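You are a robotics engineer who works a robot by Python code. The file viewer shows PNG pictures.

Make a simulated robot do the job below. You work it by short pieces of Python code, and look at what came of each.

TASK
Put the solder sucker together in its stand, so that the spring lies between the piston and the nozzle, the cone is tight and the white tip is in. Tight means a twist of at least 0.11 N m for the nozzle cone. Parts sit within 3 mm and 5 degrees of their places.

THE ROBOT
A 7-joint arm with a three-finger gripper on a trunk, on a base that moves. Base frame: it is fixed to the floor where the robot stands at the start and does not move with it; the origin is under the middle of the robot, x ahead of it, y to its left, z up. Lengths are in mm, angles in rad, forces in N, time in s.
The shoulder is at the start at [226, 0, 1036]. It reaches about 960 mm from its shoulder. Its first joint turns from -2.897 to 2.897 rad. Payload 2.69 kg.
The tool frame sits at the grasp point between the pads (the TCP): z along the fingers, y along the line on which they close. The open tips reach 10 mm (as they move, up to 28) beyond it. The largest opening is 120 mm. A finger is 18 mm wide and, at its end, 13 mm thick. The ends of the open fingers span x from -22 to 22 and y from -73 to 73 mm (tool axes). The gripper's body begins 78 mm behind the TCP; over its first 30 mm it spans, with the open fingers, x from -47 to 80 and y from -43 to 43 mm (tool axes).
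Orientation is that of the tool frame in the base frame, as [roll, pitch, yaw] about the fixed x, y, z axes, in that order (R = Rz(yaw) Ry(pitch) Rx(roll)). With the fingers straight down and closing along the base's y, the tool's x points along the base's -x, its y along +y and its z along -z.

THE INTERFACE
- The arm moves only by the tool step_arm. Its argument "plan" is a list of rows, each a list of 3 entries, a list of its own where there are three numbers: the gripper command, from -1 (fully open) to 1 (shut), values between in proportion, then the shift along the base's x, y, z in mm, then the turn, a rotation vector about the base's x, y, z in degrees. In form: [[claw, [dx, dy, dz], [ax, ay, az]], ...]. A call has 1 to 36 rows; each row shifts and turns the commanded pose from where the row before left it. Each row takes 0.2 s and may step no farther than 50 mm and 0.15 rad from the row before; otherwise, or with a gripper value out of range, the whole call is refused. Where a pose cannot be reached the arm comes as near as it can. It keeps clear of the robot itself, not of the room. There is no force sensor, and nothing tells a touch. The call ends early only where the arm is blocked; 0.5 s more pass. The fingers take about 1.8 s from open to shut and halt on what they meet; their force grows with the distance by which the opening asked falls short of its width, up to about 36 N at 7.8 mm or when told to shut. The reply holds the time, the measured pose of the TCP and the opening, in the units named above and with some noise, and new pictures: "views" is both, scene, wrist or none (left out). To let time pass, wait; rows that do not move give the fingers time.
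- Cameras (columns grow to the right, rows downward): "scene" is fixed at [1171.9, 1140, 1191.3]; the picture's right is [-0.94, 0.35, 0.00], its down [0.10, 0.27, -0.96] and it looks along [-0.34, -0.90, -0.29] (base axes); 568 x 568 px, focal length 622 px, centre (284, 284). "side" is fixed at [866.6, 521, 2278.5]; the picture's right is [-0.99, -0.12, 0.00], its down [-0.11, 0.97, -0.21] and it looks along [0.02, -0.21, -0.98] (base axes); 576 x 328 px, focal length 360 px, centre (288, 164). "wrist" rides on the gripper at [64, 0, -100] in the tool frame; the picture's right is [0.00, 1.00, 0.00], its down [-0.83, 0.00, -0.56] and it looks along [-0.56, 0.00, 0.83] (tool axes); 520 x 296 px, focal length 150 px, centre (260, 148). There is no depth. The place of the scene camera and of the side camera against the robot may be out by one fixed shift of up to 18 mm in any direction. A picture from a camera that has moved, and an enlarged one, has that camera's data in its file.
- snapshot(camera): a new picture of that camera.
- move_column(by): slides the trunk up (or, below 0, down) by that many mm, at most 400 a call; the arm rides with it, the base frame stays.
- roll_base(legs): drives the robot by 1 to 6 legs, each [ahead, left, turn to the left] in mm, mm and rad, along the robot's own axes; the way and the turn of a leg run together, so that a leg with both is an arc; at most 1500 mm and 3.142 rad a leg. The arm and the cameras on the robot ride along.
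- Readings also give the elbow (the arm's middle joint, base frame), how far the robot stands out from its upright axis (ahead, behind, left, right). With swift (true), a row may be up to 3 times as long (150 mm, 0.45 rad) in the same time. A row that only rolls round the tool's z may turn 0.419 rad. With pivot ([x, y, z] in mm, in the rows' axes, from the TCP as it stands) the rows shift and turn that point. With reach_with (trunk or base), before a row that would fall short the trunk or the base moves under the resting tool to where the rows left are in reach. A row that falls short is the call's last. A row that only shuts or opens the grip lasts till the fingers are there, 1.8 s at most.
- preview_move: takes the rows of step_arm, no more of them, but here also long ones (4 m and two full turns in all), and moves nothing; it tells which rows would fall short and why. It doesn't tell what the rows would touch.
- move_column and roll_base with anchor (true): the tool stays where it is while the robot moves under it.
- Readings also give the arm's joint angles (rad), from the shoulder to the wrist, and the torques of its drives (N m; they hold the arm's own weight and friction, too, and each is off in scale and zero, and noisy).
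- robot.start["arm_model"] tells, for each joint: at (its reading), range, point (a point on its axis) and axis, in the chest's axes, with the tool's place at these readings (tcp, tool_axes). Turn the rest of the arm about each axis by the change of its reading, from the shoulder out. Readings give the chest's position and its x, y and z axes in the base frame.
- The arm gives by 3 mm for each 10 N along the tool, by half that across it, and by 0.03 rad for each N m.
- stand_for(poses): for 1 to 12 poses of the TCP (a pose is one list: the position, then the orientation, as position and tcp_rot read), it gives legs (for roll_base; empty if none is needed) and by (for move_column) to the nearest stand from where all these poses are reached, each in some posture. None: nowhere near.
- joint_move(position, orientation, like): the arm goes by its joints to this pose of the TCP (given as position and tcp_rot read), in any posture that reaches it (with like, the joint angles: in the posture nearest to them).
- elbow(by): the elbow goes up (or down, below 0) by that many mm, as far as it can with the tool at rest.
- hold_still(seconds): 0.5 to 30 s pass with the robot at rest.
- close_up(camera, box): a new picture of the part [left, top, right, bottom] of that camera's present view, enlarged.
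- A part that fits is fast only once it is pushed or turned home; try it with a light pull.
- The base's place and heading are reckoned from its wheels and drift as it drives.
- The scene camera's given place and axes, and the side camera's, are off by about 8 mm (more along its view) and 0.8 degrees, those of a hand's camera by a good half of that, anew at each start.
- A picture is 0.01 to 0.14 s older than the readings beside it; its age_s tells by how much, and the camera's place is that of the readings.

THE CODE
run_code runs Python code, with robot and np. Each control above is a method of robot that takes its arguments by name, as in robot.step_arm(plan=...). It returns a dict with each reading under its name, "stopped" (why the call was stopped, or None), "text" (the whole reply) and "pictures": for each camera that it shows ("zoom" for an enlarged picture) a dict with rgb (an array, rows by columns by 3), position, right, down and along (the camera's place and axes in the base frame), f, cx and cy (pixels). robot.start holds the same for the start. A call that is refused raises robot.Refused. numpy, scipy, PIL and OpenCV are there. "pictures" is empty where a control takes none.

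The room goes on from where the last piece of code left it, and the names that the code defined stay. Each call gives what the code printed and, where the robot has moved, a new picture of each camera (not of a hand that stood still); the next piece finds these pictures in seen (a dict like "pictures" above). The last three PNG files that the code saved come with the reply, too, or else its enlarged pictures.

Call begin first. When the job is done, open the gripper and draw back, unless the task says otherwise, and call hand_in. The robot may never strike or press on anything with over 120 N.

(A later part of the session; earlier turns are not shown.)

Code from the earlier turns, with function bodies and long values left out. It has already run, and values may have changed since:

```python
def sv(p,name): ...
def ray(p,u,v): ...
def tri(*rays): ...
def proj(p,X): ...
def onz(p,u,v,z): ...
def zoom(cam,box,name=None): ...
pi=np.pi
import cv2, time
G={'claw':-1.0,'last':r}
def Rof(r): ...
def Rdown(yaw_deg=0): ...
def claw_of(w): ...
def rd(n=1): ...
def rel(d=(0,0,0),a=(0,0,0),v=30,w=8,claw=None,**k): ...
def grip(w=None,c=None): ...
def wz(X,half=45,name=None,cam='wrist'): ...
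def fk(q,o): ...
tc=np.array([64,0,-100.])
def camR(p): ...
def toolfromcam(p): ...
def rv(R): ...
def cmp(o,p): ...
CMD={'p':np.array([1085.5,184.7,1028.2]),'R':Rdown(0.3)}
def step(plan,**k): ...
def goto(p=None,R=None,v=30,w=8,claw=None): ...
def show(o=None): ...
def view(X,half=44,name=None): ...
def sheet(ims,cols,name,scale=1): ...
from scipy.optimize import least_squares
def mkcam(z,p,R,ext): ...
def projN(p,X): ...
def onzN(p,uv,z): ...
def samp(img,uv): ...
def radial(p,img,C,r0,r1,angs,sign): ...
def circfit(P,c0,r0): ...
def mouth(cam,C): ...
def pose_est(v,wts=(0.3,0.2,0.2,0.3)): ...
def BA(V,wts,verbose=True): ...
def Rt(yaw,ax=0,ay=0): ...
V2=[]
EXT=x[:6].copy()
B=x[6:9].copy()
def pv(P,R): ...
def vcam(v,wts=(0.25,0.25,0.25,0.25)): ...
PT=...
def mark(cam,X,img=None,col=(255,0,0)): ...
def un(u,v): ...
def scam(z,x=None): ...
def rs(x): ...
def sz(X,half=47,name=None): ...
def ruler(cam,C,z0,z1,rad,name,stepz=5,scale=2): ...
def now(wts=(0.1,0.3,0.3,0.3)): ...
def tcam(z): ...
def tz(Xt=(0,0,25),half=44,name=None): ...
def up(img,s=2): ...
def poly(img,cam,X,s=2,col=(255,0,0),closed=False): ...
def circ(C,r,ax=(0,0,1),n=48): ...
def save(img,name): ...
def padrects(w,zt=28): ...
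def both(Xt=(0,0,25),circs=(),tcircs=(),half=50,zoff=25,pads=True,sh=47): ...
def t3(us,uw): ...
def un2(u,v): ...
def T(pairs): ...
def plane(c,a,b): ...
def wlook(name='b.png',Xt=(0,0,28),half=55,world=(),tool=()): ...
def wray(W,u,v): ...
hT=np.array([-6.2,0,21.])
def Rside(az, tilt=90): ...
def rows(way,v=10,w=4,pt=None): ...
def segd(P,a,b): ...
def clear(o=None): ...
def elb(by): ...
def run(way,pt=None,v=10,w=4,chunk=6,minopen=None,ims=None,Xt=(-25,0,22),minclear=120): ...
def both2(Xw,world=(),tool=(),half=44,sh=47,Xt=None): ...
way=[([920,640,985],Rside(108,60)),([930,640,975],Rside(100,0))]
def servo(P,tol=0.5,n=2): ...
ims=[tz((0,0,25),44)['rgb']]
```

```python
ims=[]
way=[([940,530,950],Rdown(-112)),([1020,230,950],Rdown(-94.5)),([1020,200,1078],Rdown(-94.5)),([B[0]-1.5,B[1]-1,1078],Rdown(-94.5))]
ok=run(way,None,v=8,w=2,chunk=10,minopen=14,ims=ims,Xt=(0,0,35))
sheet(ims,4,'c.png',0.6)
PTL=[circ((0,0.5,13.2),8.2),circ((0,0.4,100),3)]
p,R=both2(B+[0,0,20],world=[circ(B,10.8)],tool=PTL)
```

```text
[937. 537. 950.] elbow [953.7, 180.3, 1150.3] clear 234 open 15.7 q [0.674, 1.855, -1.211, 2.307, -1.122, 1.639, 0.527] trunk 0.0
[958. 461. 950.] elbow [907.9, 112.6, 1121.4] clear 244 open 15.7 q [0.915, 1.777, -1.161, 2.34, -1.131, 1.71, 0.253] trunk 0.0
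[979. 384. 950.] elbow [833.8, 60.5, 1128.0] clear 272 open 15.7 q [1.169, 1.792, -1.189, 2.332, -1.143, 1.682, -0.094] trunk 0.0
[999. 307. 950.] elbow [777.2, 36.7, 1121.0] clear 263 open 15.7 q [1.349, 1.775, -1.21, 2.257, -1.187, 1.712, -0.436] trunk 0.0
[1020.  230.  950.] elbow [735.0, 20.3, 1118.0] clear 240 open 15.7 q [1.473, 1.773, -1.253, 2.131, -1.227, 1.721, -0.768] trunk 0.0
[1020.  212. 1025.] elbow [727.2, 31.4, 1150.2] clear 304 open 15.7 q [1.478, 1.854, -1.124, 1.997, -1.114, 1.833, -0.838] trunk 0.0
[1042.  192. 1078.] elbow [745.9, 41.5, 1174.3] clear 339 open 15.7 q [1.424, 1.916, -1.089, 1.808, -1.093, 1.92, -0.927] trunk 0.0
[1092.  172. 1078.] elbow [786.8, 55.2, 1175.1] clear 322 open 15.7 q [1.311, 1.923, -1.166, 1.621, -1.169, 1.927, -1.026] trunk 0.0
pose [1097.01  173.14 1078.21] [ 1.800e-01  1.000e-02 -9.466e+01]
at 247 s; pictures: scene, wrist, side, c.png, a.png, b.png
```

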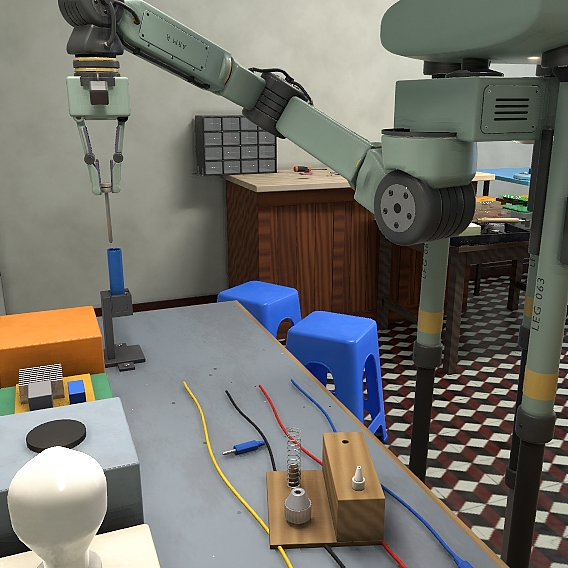

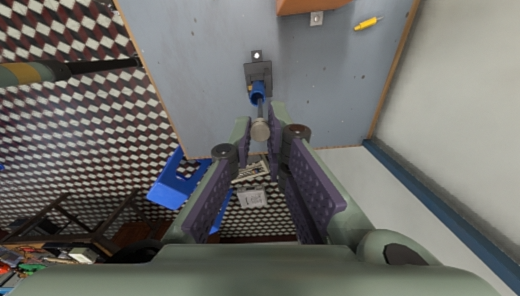

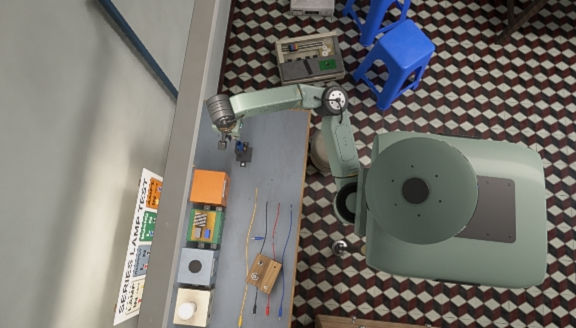

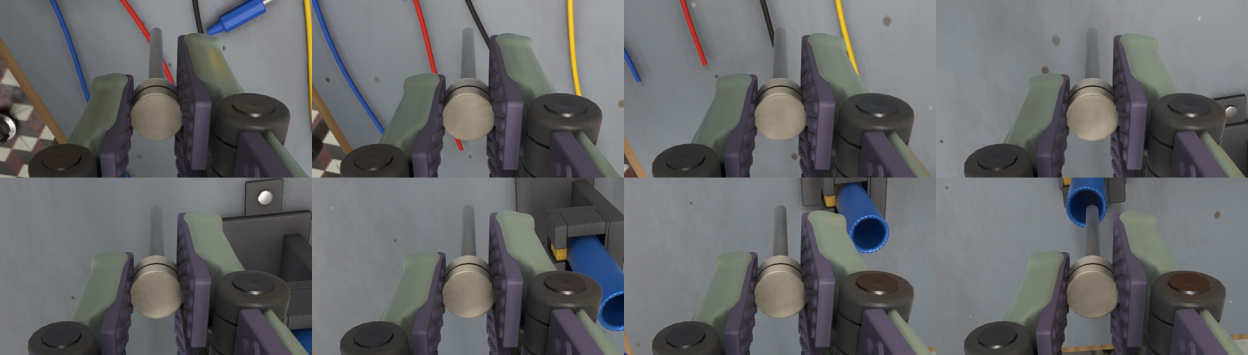

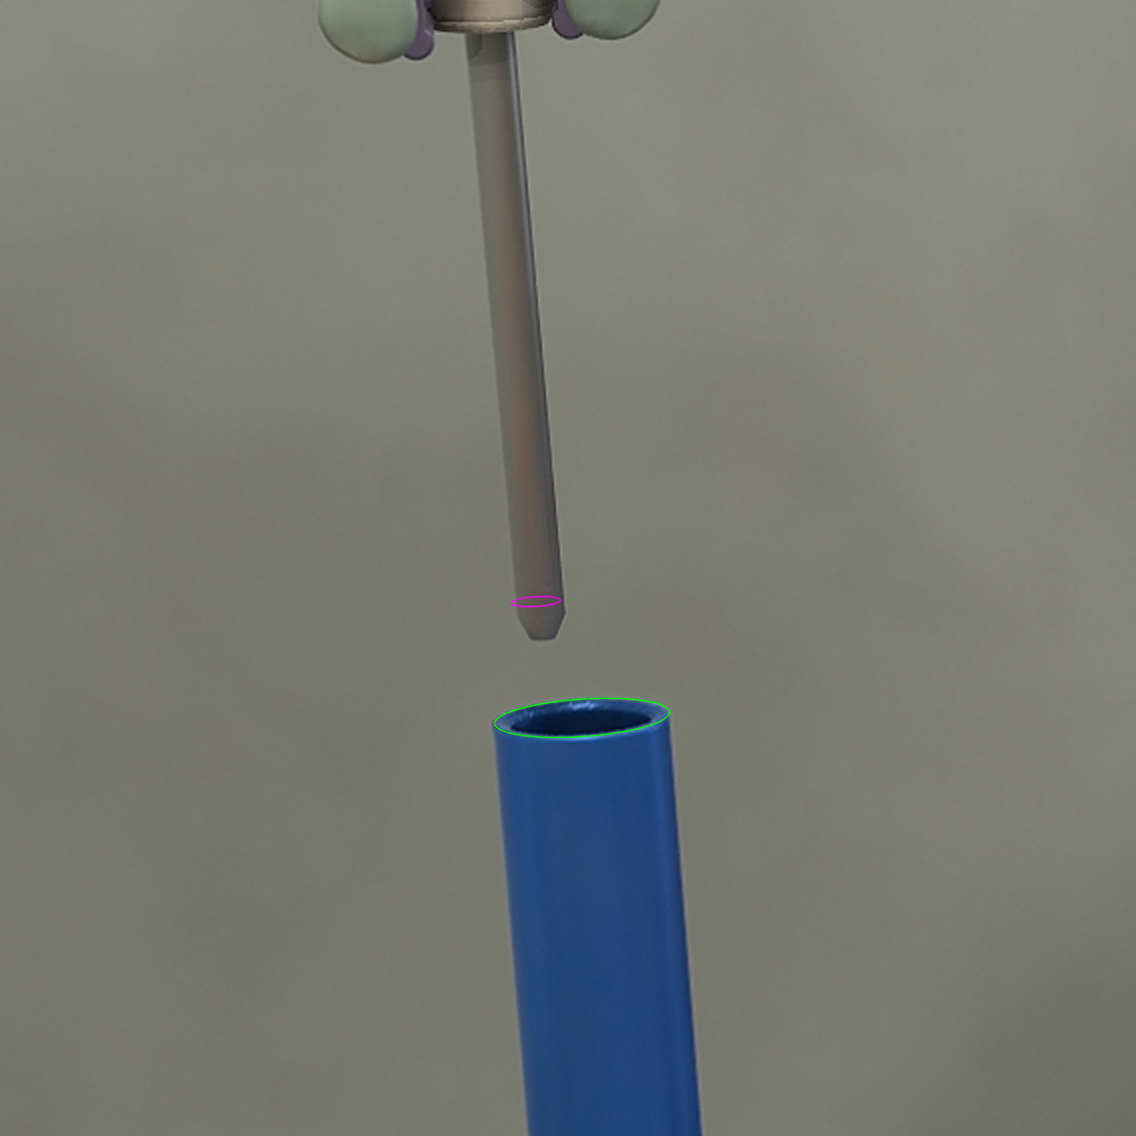

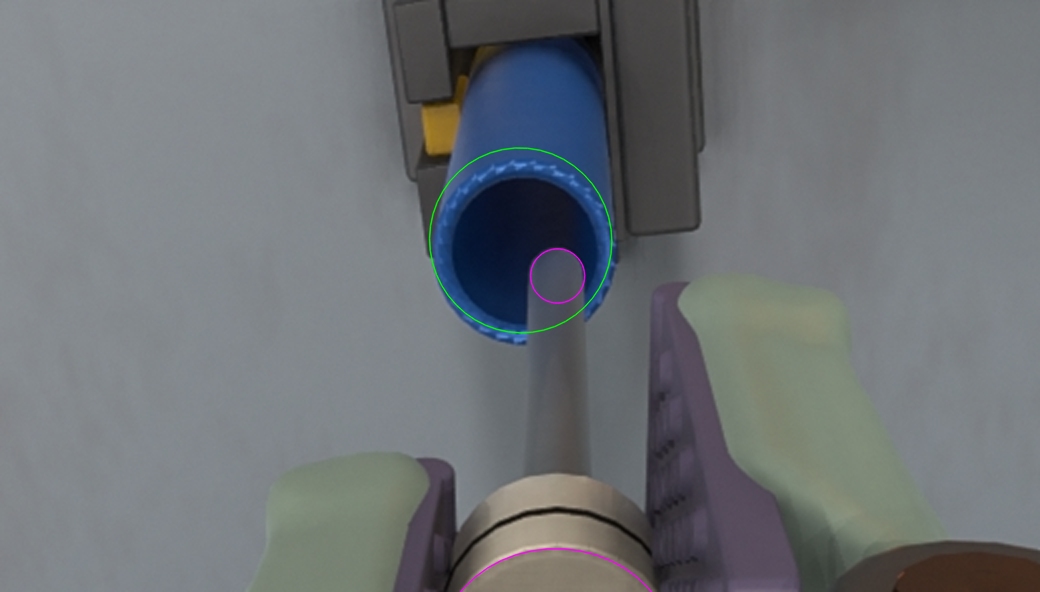

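```python
def mouth_t(name=None,guess=None,half=44,angs=None):
    p,R=now();Xt=R.T@((B if guess is None else guess)-p)
    c=tz(Xt,half);Rc=np.array([c['right'],c['down'],c['along']]).T;Rw=R@Rc
    cw=dict(c,position=p+R@c['position'],right=Rw[:,0],down=Rw[:,1],along=Rw[:,2])
    rgb=c['rgb'].astype(float);lum=rgb[...,2];C=(B if guess is None else guess)-[0,0,1.16]
    an=np.linspace(0,2*pi,90,endpoint=False) if angs is None else angs
    for w in (2.2,1.2,0.6):
        e=radial(cw,np.log(np.clip(rgb[...,2]-rgb[...,0]*0.6,1,None)+8),C,8.65-w,8.65+min(w,1.6),an,1)
        P=onzN(cw,e,C[2])
        s=least_squares(lambda x:np.linalg.norm(P[:,:2]-x,axis=1)-8.65,C[:2],loss='cauchy',f_scale=0.15);C[:2]=s.x
    inl=(np.abs(s.fun)<0.2).sum();C[2]+=1.16
    if name:
        img=up(c['rgb']);poly(img,cw,circ(C-[0,0,1.16],8.65),col=(0,255,0));poly(img,cw,circ(C-[0,0,.28],10.8),col=(0,255,0));save(img,name)
    Xt=R.T@(C-p);print('mouth world',C.round(2),'tool',Xt.round(2),'inliers',inl,'pose',p.round(1),rv(R));G['pR']=(p,R)
    return C,Xt,R
Cm,Xt,R=mouth_t('a.png')
d=R@(Xt-[0,0.4,Xt[2]]);print(d)
rel([d[0],d[1],0],v=3)
rel([0,0,-30],v=4);show()
Cm,Xt,R=mouth_t('b.png',Cm)
```

```text
mouth world [1093.47  171.38  962.63] tool [ -2.29  -3.49 115.58] inliers 77 pose [1096.9  173.1 1078.2] [ 1.800e-01  1.000e-02 -9.467e+01]
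[-4.06599397 -1.96186429 -0.01176728]
t 249.9 cmd [1087.6  169.9 1048. ] [ -0.    0.  -94.5] read-cmd [ 5.6  1.  -1.4] fk-cmd [ 5.7  1.2 -0.6] drot [ 0.1  -0.16 -0.3 ] open 15.7 q6,7 [1.887, -1.009] tq [0.58, 15.59, 10.46, -2.5, -0.15, -0.08, -0.14]
mouth world [1093.47  171.43  962.63] tool [ 0.59  0.68 84.29] inliers 60 pose [1092.6  170.8 1046.9] [ 1.600e-01 -1.000e-02 -9.467e+01]
at 250 s; pictures: scene, wrist, side, a.png, b.png
```

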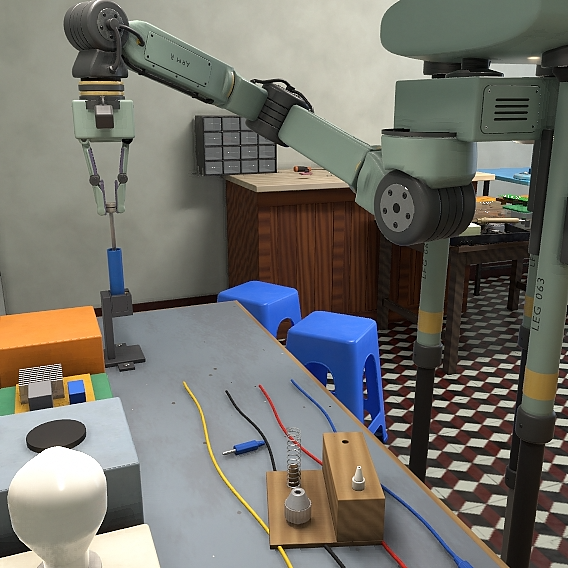

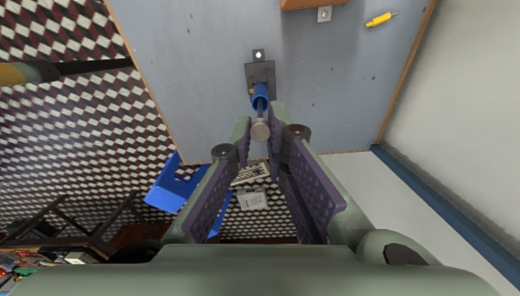

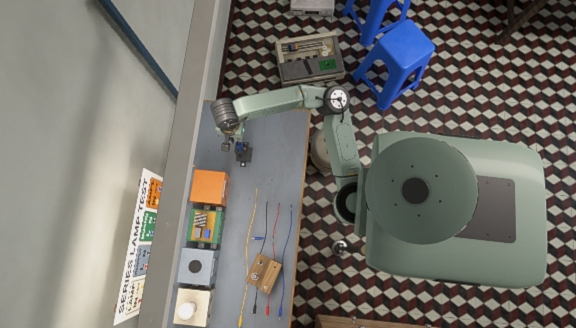

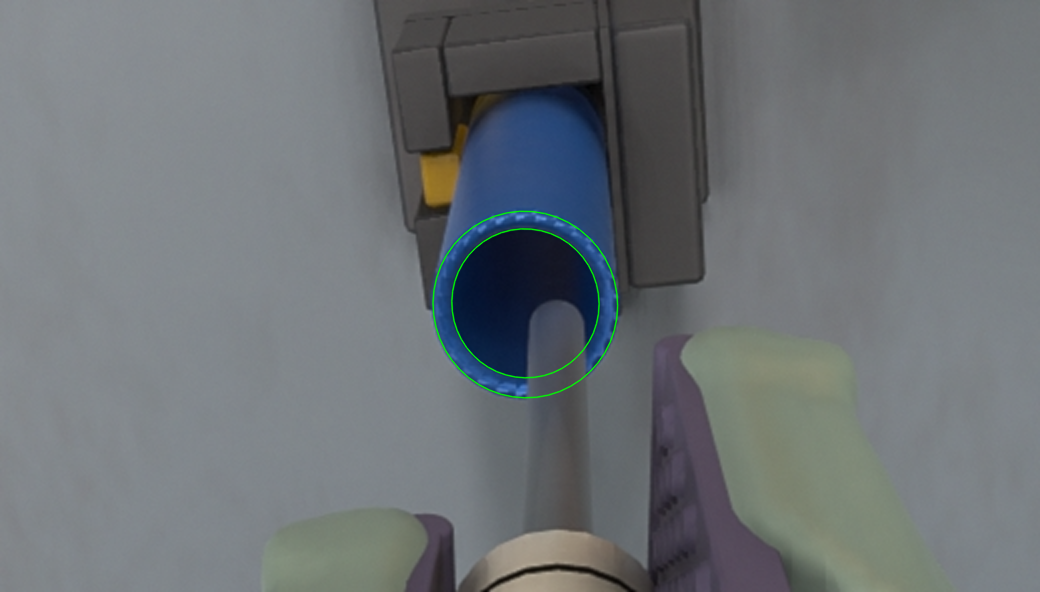

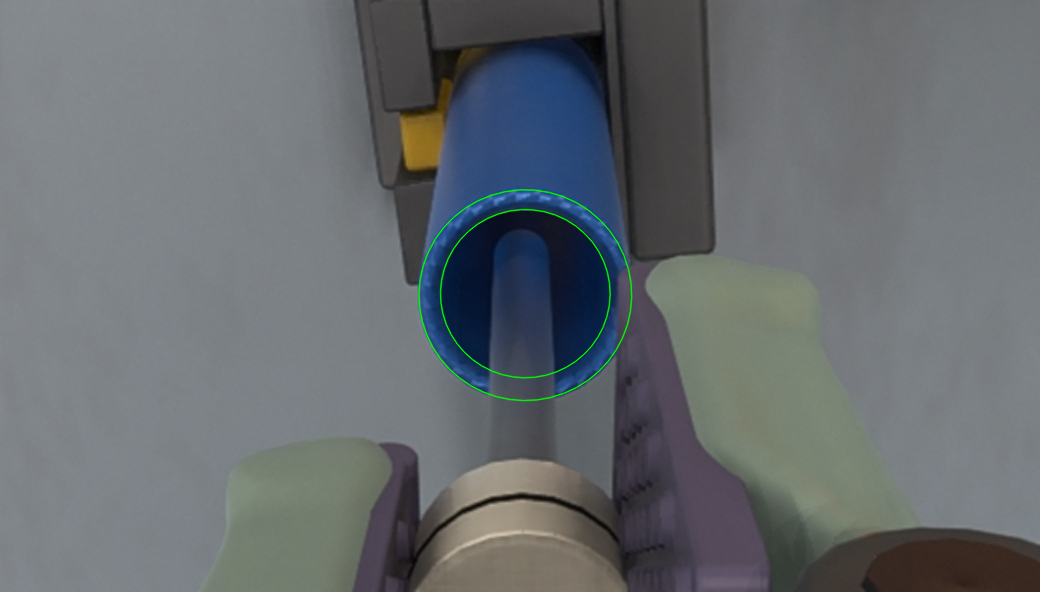

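```python
d=R@(Xt-[0,0.4,Xt[2]]);rel([d[0],d[1],-32],v=4);show()
Cm,Xt,R=mouth_t('c.png',Cm,angs=np.radians(85.5+np.linspace(-110,110,80)))
d=R@(Xt-[0,0.45,Xt[2]]);rel([d[0],d[1],-15],v=3);show()
Cm,Xt,R=mouth_t(None,Cm,angs=np.radians(85.5+np.linspace(-70,70,60)))
p,R=both2(Cm+[0,0,10],world=[circ(Cm,10.8)],tool=[circ((0,0.5,13.2),8.2),circ((0,0.5,25.6),8.2)])
```

```text
t 252.2 cmd [1087.9  170.5 1016. ] [ -0.    0.  -94.5] read-cmd [ 2.9  0.4 -1.2] fk-cmd [ 3.3  1.8 -1.1] drot [ 0.1  -0.16 -0.3 ] open 15.7 q6,7 [1.782, -1.016] tq [1.29, 15.25, 10.53, -2.38, -0.1, 0.04, -0.01]
mouth world [1092.02  172.91  962.63] tool [ 0.9   1.09 52.68] inliers 49 pose [1090.8  172.  1015.3] [ 1.900e-01  2.000e-02 -9.466e+01]
t 254.0 cmd [1088.6  171.3 1001. ] [ -0.    0.  -94.5] read-cmd [ 4.4  0.8 -2.1] fk-cmd [ 3.9  1.2 -1.3] drot [ 0.1  -0.16 -0.3 ] open 15.7 q6,7 [1.761, -1.009] tq [1.62, 15.38, 11.0, -1.93, -0.11, -0.05, -0.08]
mouth world [1092.78  174.05  962.63] tool [ 1.52  0.55 37.15] inliers 47 pose [1092.   172.5  999.8] [ 1.800e-01  3.000e-02 -9.468e+01]
pose [1092.01  172.51 1000.09] [ 1.700e-01  2.000e-02 -9.467e+01]
at 255 s; pictures: scene, wrist, side, c.png, a.png, b.png
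```

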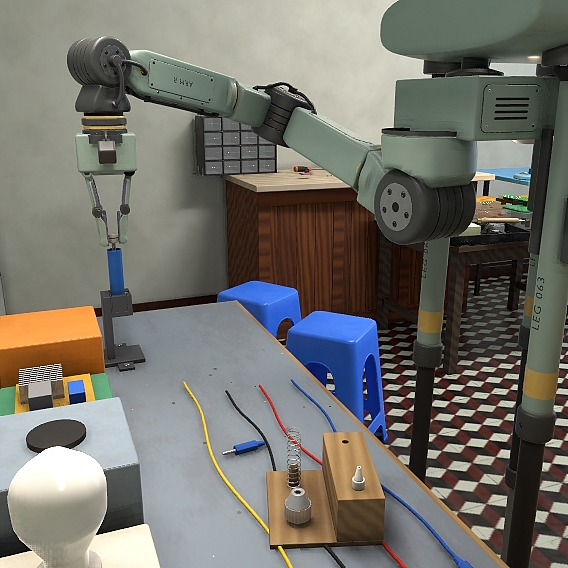

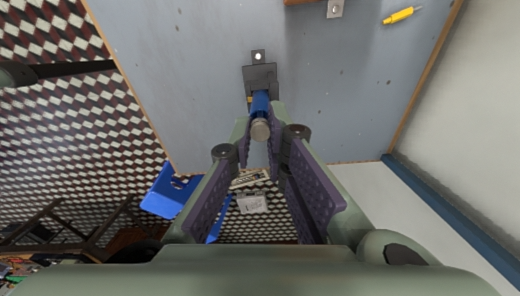

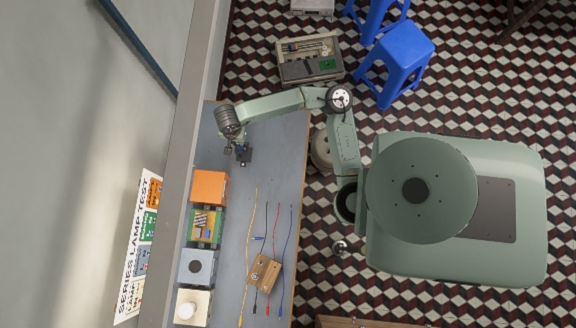

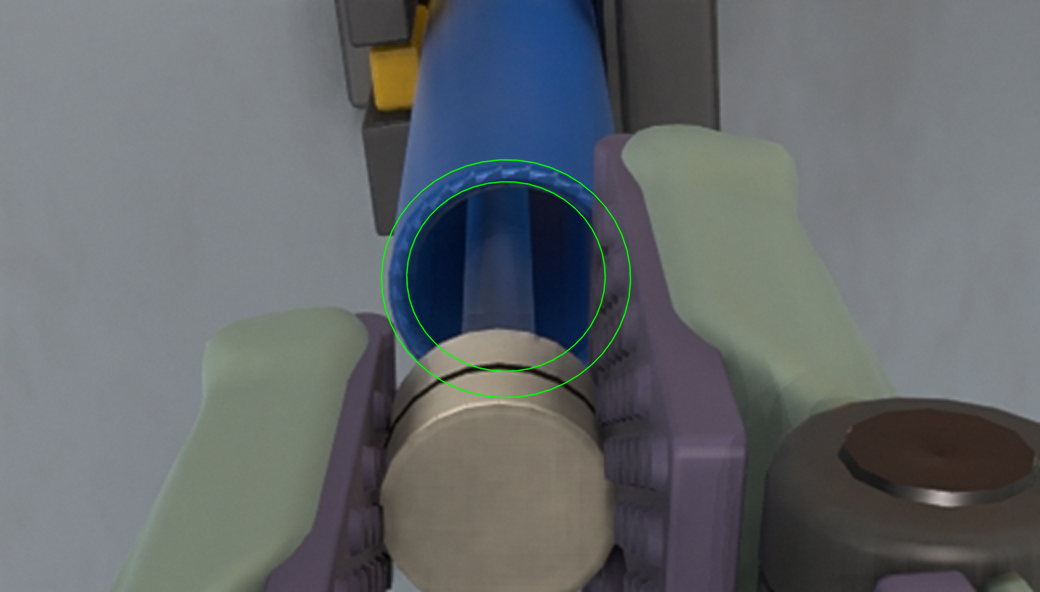

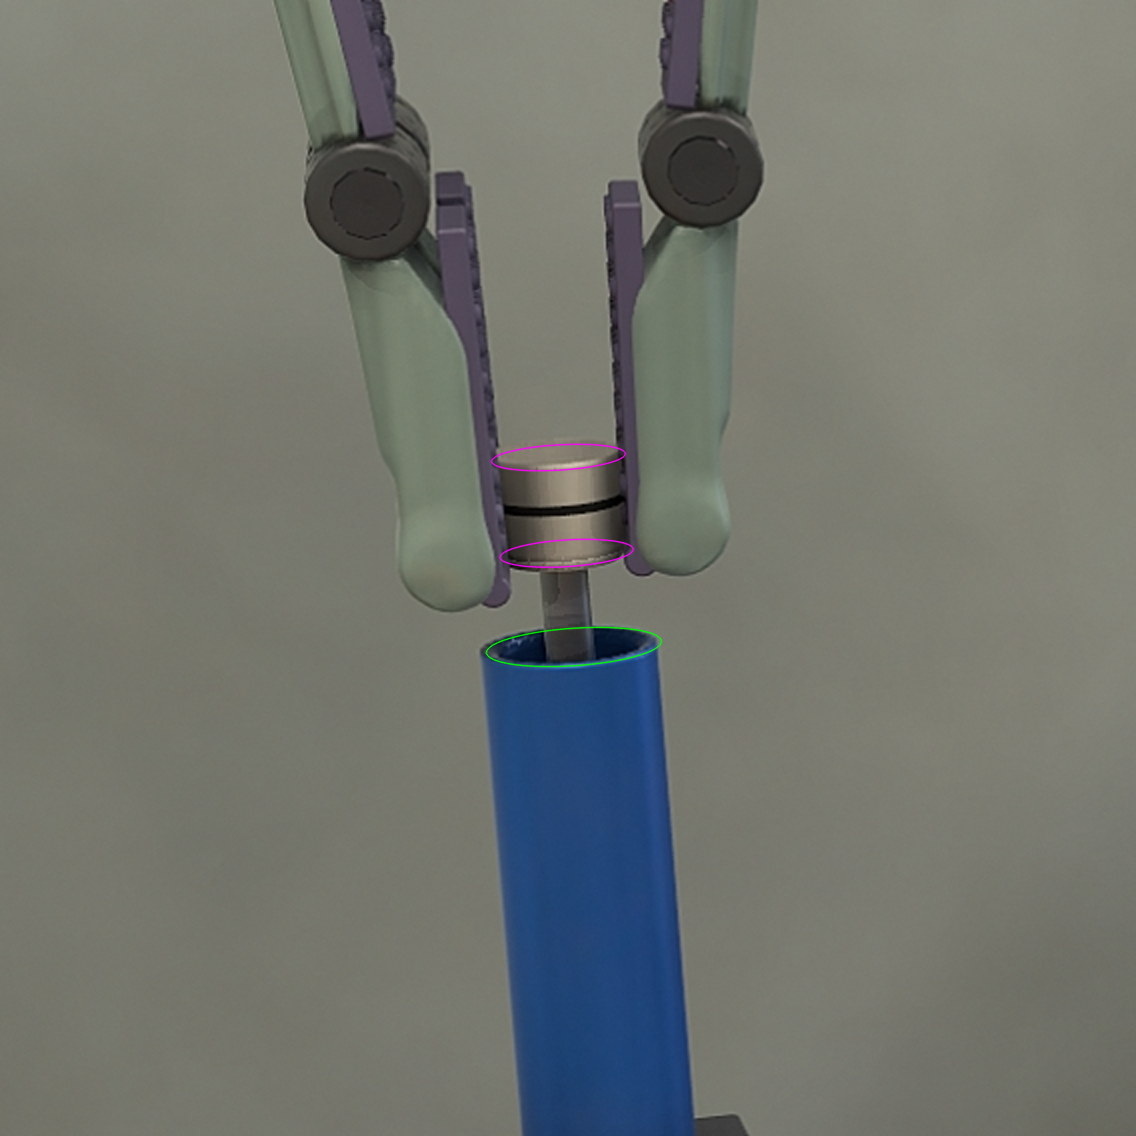

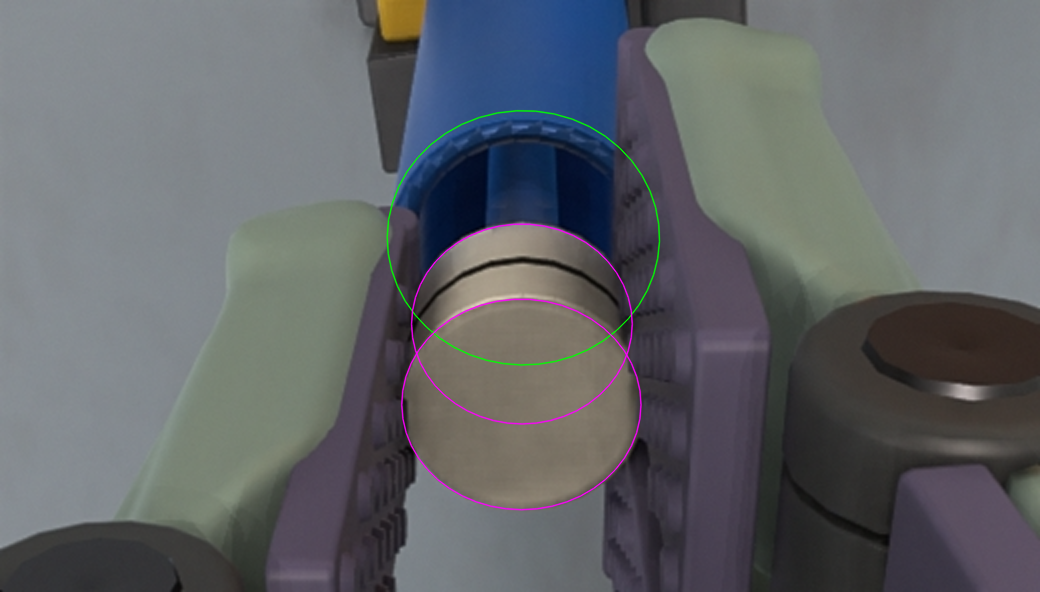

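```python
d=R@np.array([0.7,0.5,0]);rel([d[0],d[1],-7.3],v=2);show()
p,R=now();zt=p[2]-962.6
p,R=both2(Cm+[0,0,5],tool=[circ((0,0.5,zt+0.28),10.8),circ((0,0.5,25.6),8.2)])
a=cv2.imread('a.png')[400:750,400:750];cv2.imwrite('a.png',cv2.resize(a,None,fx=2.5,fy=2.5,interpolation=cv2.INTER_CUBIC))
b=cv2.imread('b.png')[100:450,330:730];cv2.imwrite('b.png',cv2.resize(b,None,fx=2.2,fy=2.2,interpolation=cv2.INTER_CUBIC))
```

```text
t 255.7 cmd [1089.2  172.   993.7] [ -0.    0.  -94.5] read-cmd [ 4.8  0.6 -1.4] fk-cmd [ 4.3  1.1 -0.7] drot [ 0.1  -0.16 -0.3 ] open 15.7 q6,7 [1.752, -1.005] tq [1.83, 15.46, 10.67, -2.19, -0.07, -0.08, -0.12]
pose [1092.93  172.87  992.75] [ 1.600e-01 -2.000e-02 -9.467e+01]
at 256 s; pictures: scene, wrist, side, a.png, b.png
```

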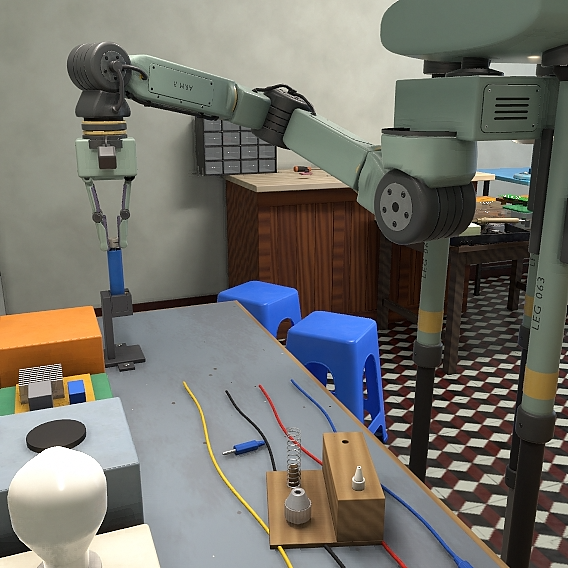

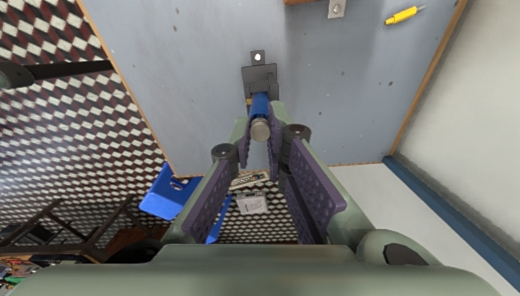

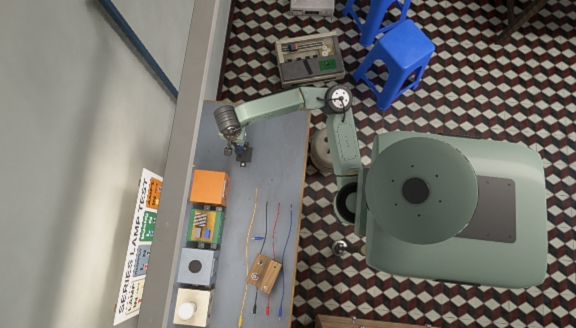

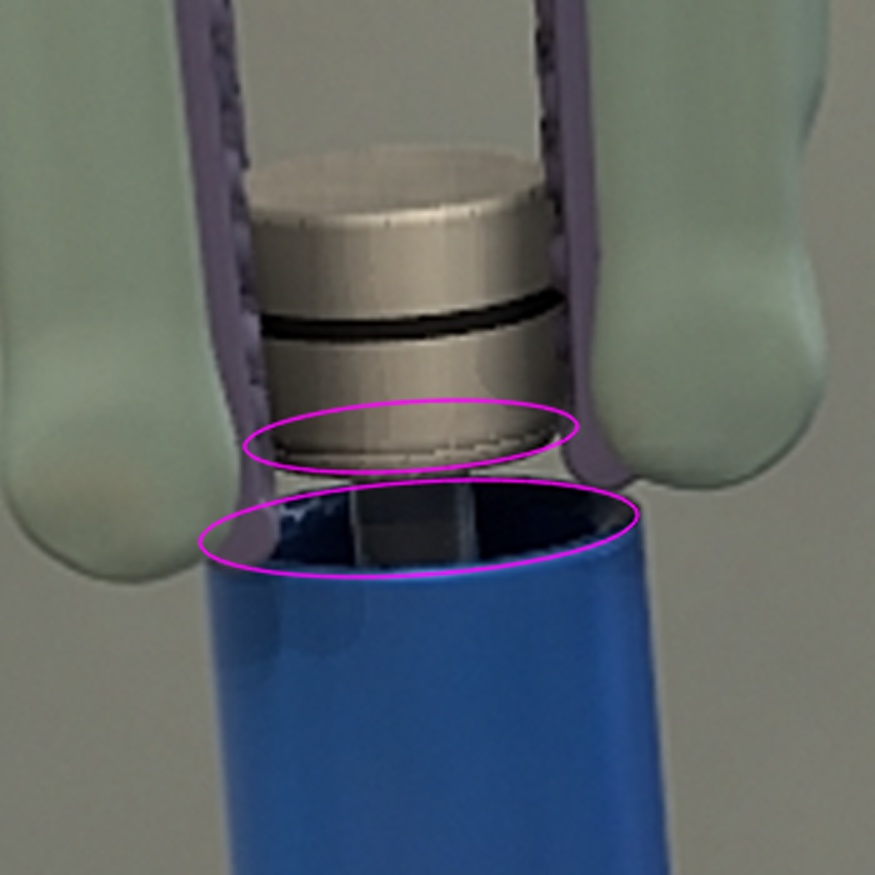

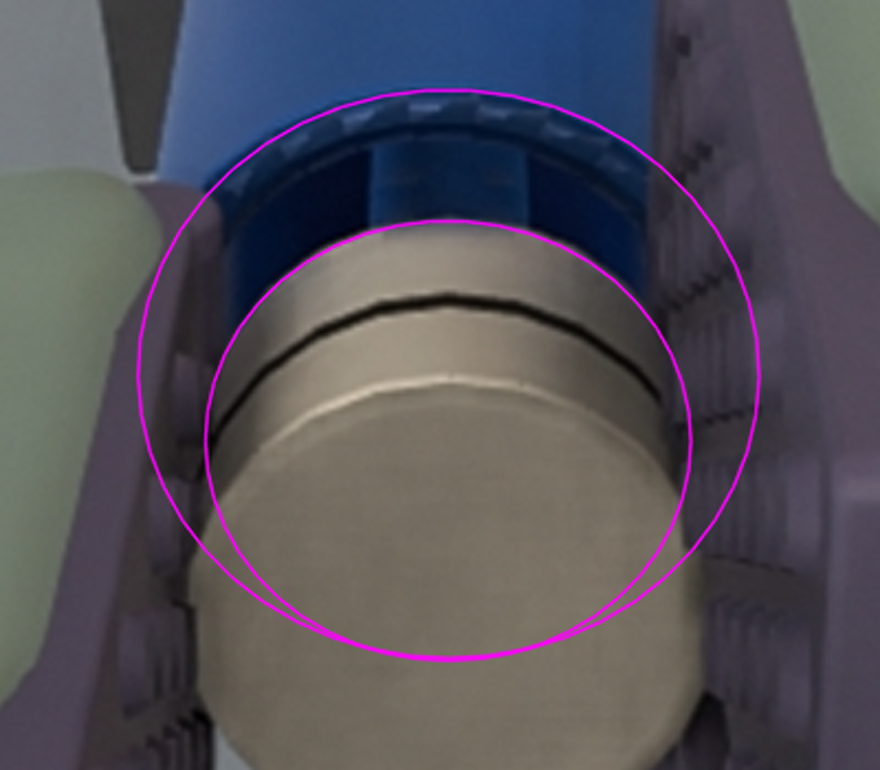

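```python
rel([0,0,-1.5],v=1);show()
print(grip(19));G['last']=robot.hold_still(seconds=1)
c=sz(B-[0,0,70],70,'a.png');c=tz((0,0,30),44,'b.png')
```

```text
t 256.8 cmd [1089.2  172.   992.2] [ -0.    0.  -94.5] read-cmd [ 5.5  1.5 -1.3] fk-cmd [ 4.4  2.6 -0.4] drot [ 0.1  -0.16 -0.3 ] open 15.7 q6,7 [1.751, -1.002] tq [0.8, 15.68, 10.63, -2.28, -0.16, -0.06, -0.06]
19.1
at 259 s; pictures: scene, wrist, side, a.png, b.png
```

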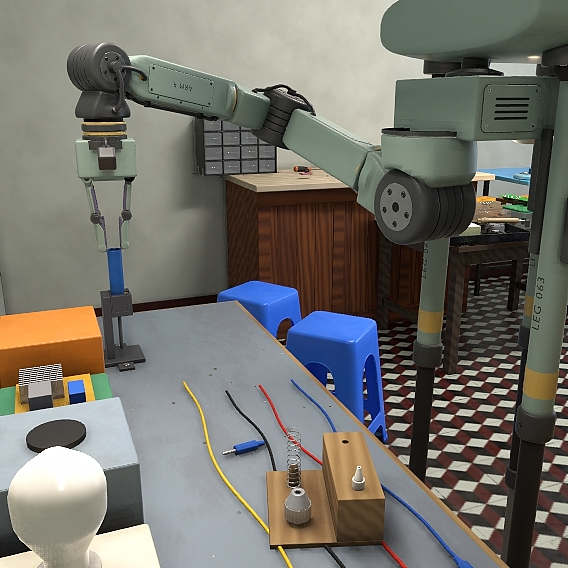

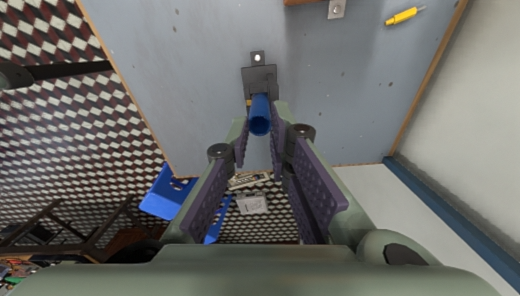

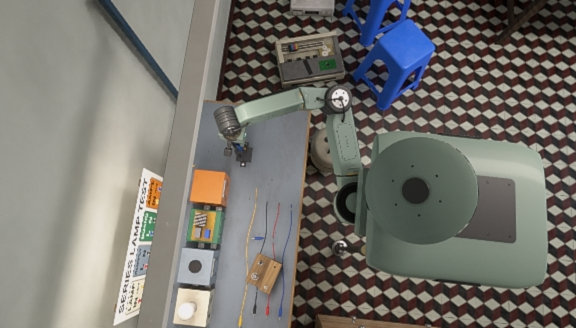

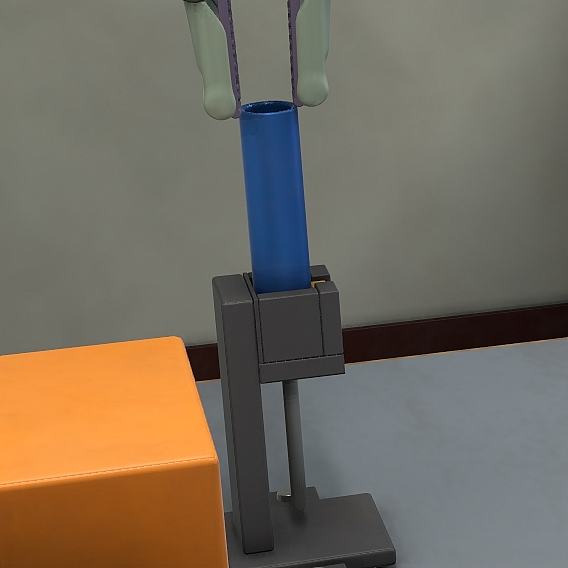

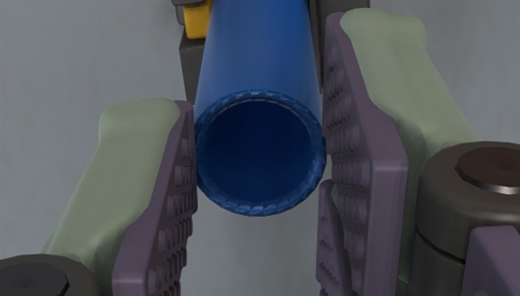

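```python
rel([0,0,25],v=6)
c=sz(B-[0,0,125],47);ruler(c,B,785,885,4,'a.png')
def lookbore(name,z=1010):
    p,R=now();camp=p+R@(tc+EXT[:3]);d=B-camp
    rel([d[0],d[1],z-p[2]],v=12);p,R=now()
    c=tz(R.T@(B-[0,0,40]-p),44);img=up(np.clip((c['rgb']/255.)**0.6*255,0,255));save(img,name);return c,p,R
c,p,R=lookbore('b.png');show()
```

```text
t 262.1 cmd [1084.2  112.5 1010.9] [ -0.    0.  -94.5] read-cmd [ 3.5  0.7 -1.3] fk-cmd [ 4.1  2.  -1.2] drot [ 0.1  -0.16 -0.3 ] open 19.1 q6,7 [1.805, -1.161] tq [1.25, 17.2, 10.81, -1.45, -0.09, 0.01, -0.02]
at 262 s; pictures: scene, wrist, side, a.png, b.png
```

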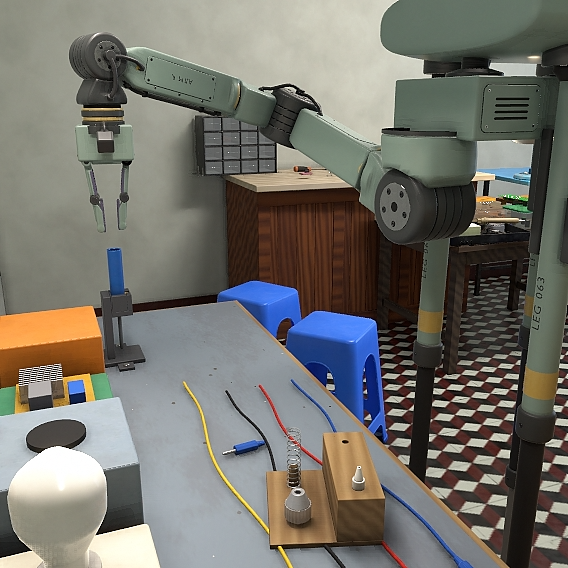

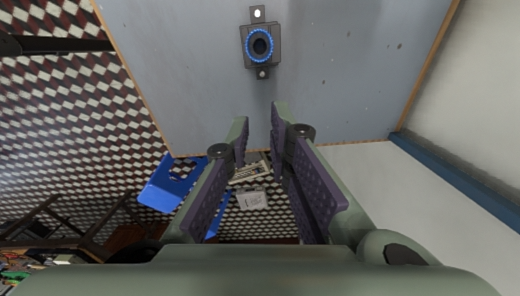

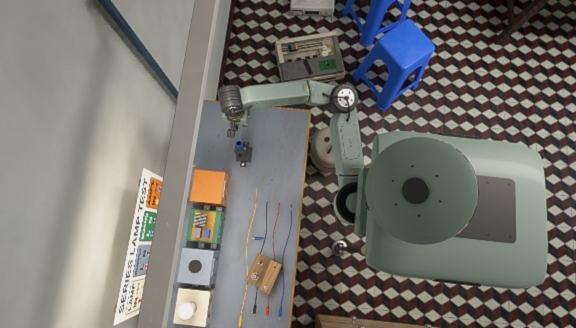

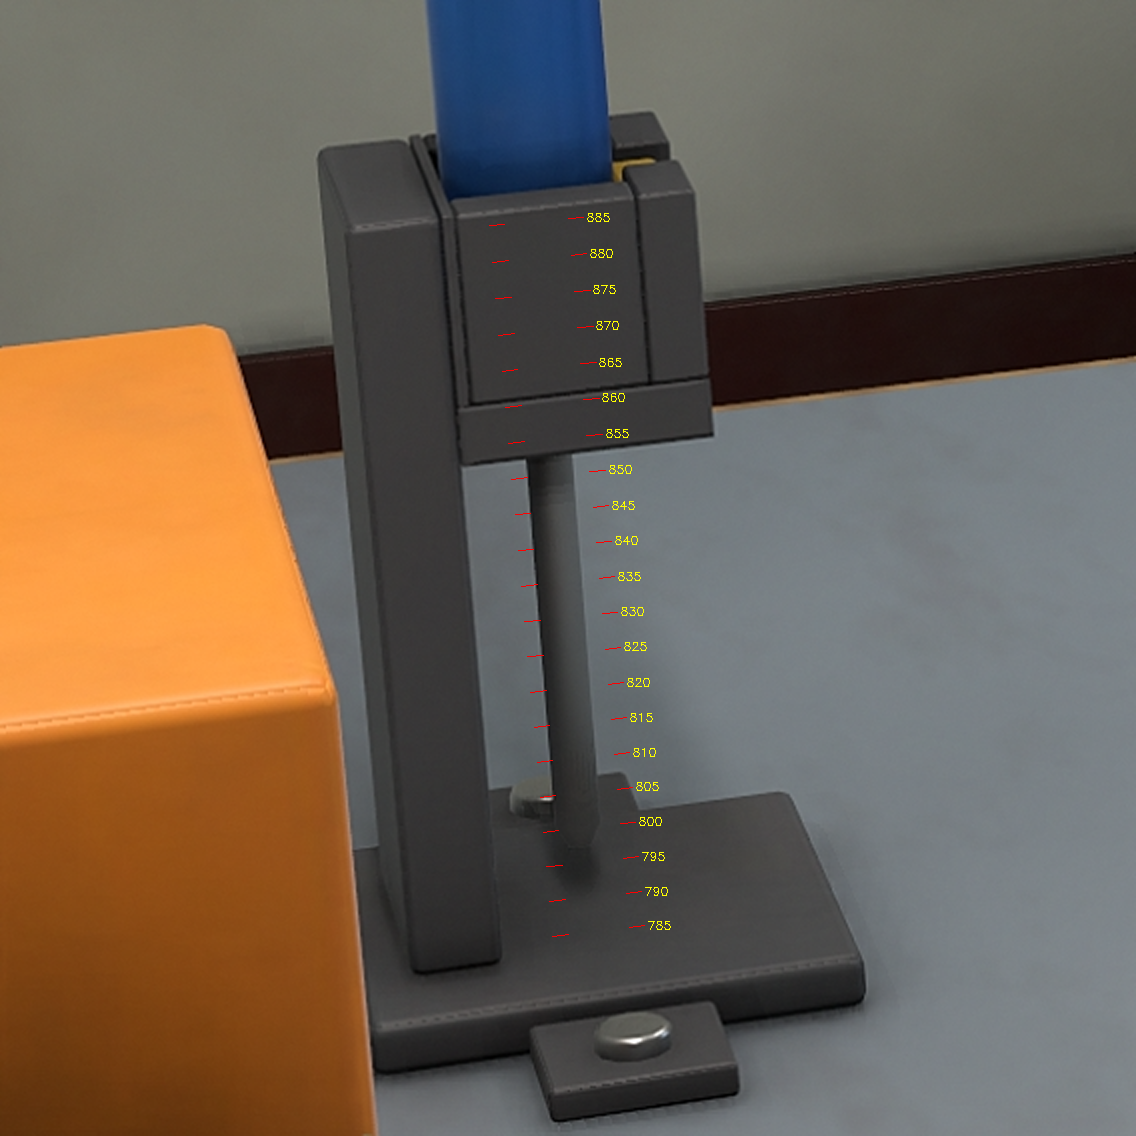

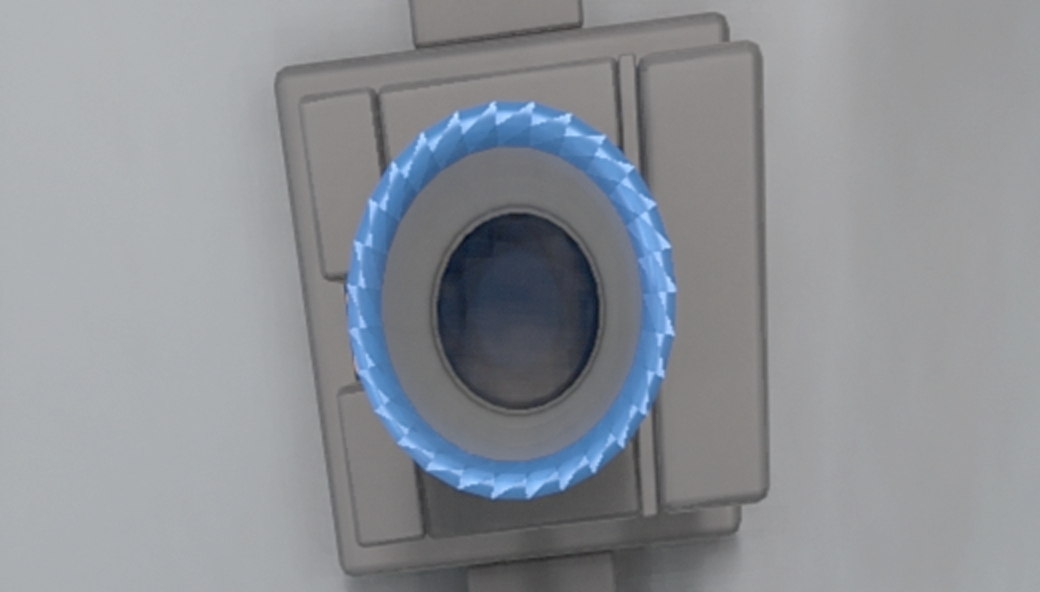

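```python
cam=vcam(V2[1]);img=up(cam['rgb'])
for z_,col in ((876,(255,0,0)),(866,(0,255,0)),(886,(255,255,0))): poly(img,cam,circ([B[0],B[1],z_],8.65),col=col)
save(np.clip((img/255.)**0.5*255,0,255).astype('uint8')[80:400,330:700].repeat(2,0).repeat(2,1),'c.png')
print(grip(26))
def resync():
    p,R=now();CMD['p']=p.copy()
resync()
rel([-30,0,20]);goto([1000,400,1000],Rdown(-110),v=30);goto([PT['spring'][0],PT['spring'][1],915],Rdown(-116.4),v=25)
servo([PT['spring'][0],PT['spring'][1],890],n=1);show()
p,R=both2(PT['spring'],world=[circ(PT['spring'],7)],tool=[circ((0,0.5,28),7)])
```

```text
26.1
t 270.7 cmd [960.9 602.9 889.2] [  -0.     0.  -116.4] read-cmd [ 1.   0.1 -0.2] fk-cmd [0.9 0.2 0.2] drot [ 0.22 -0.07 -0.12] open 26.1 q6,7 [1.494, 0.634] tq [1.02, 12.73, 9.95, -1.98, -0.11, 0.01, -0.03]
pose [961.58 603.39 889.41] [   0.17    0.15 -116.42]
at 271 s; pictures: scene, wrist, side, c.png, a.png, b.png
```

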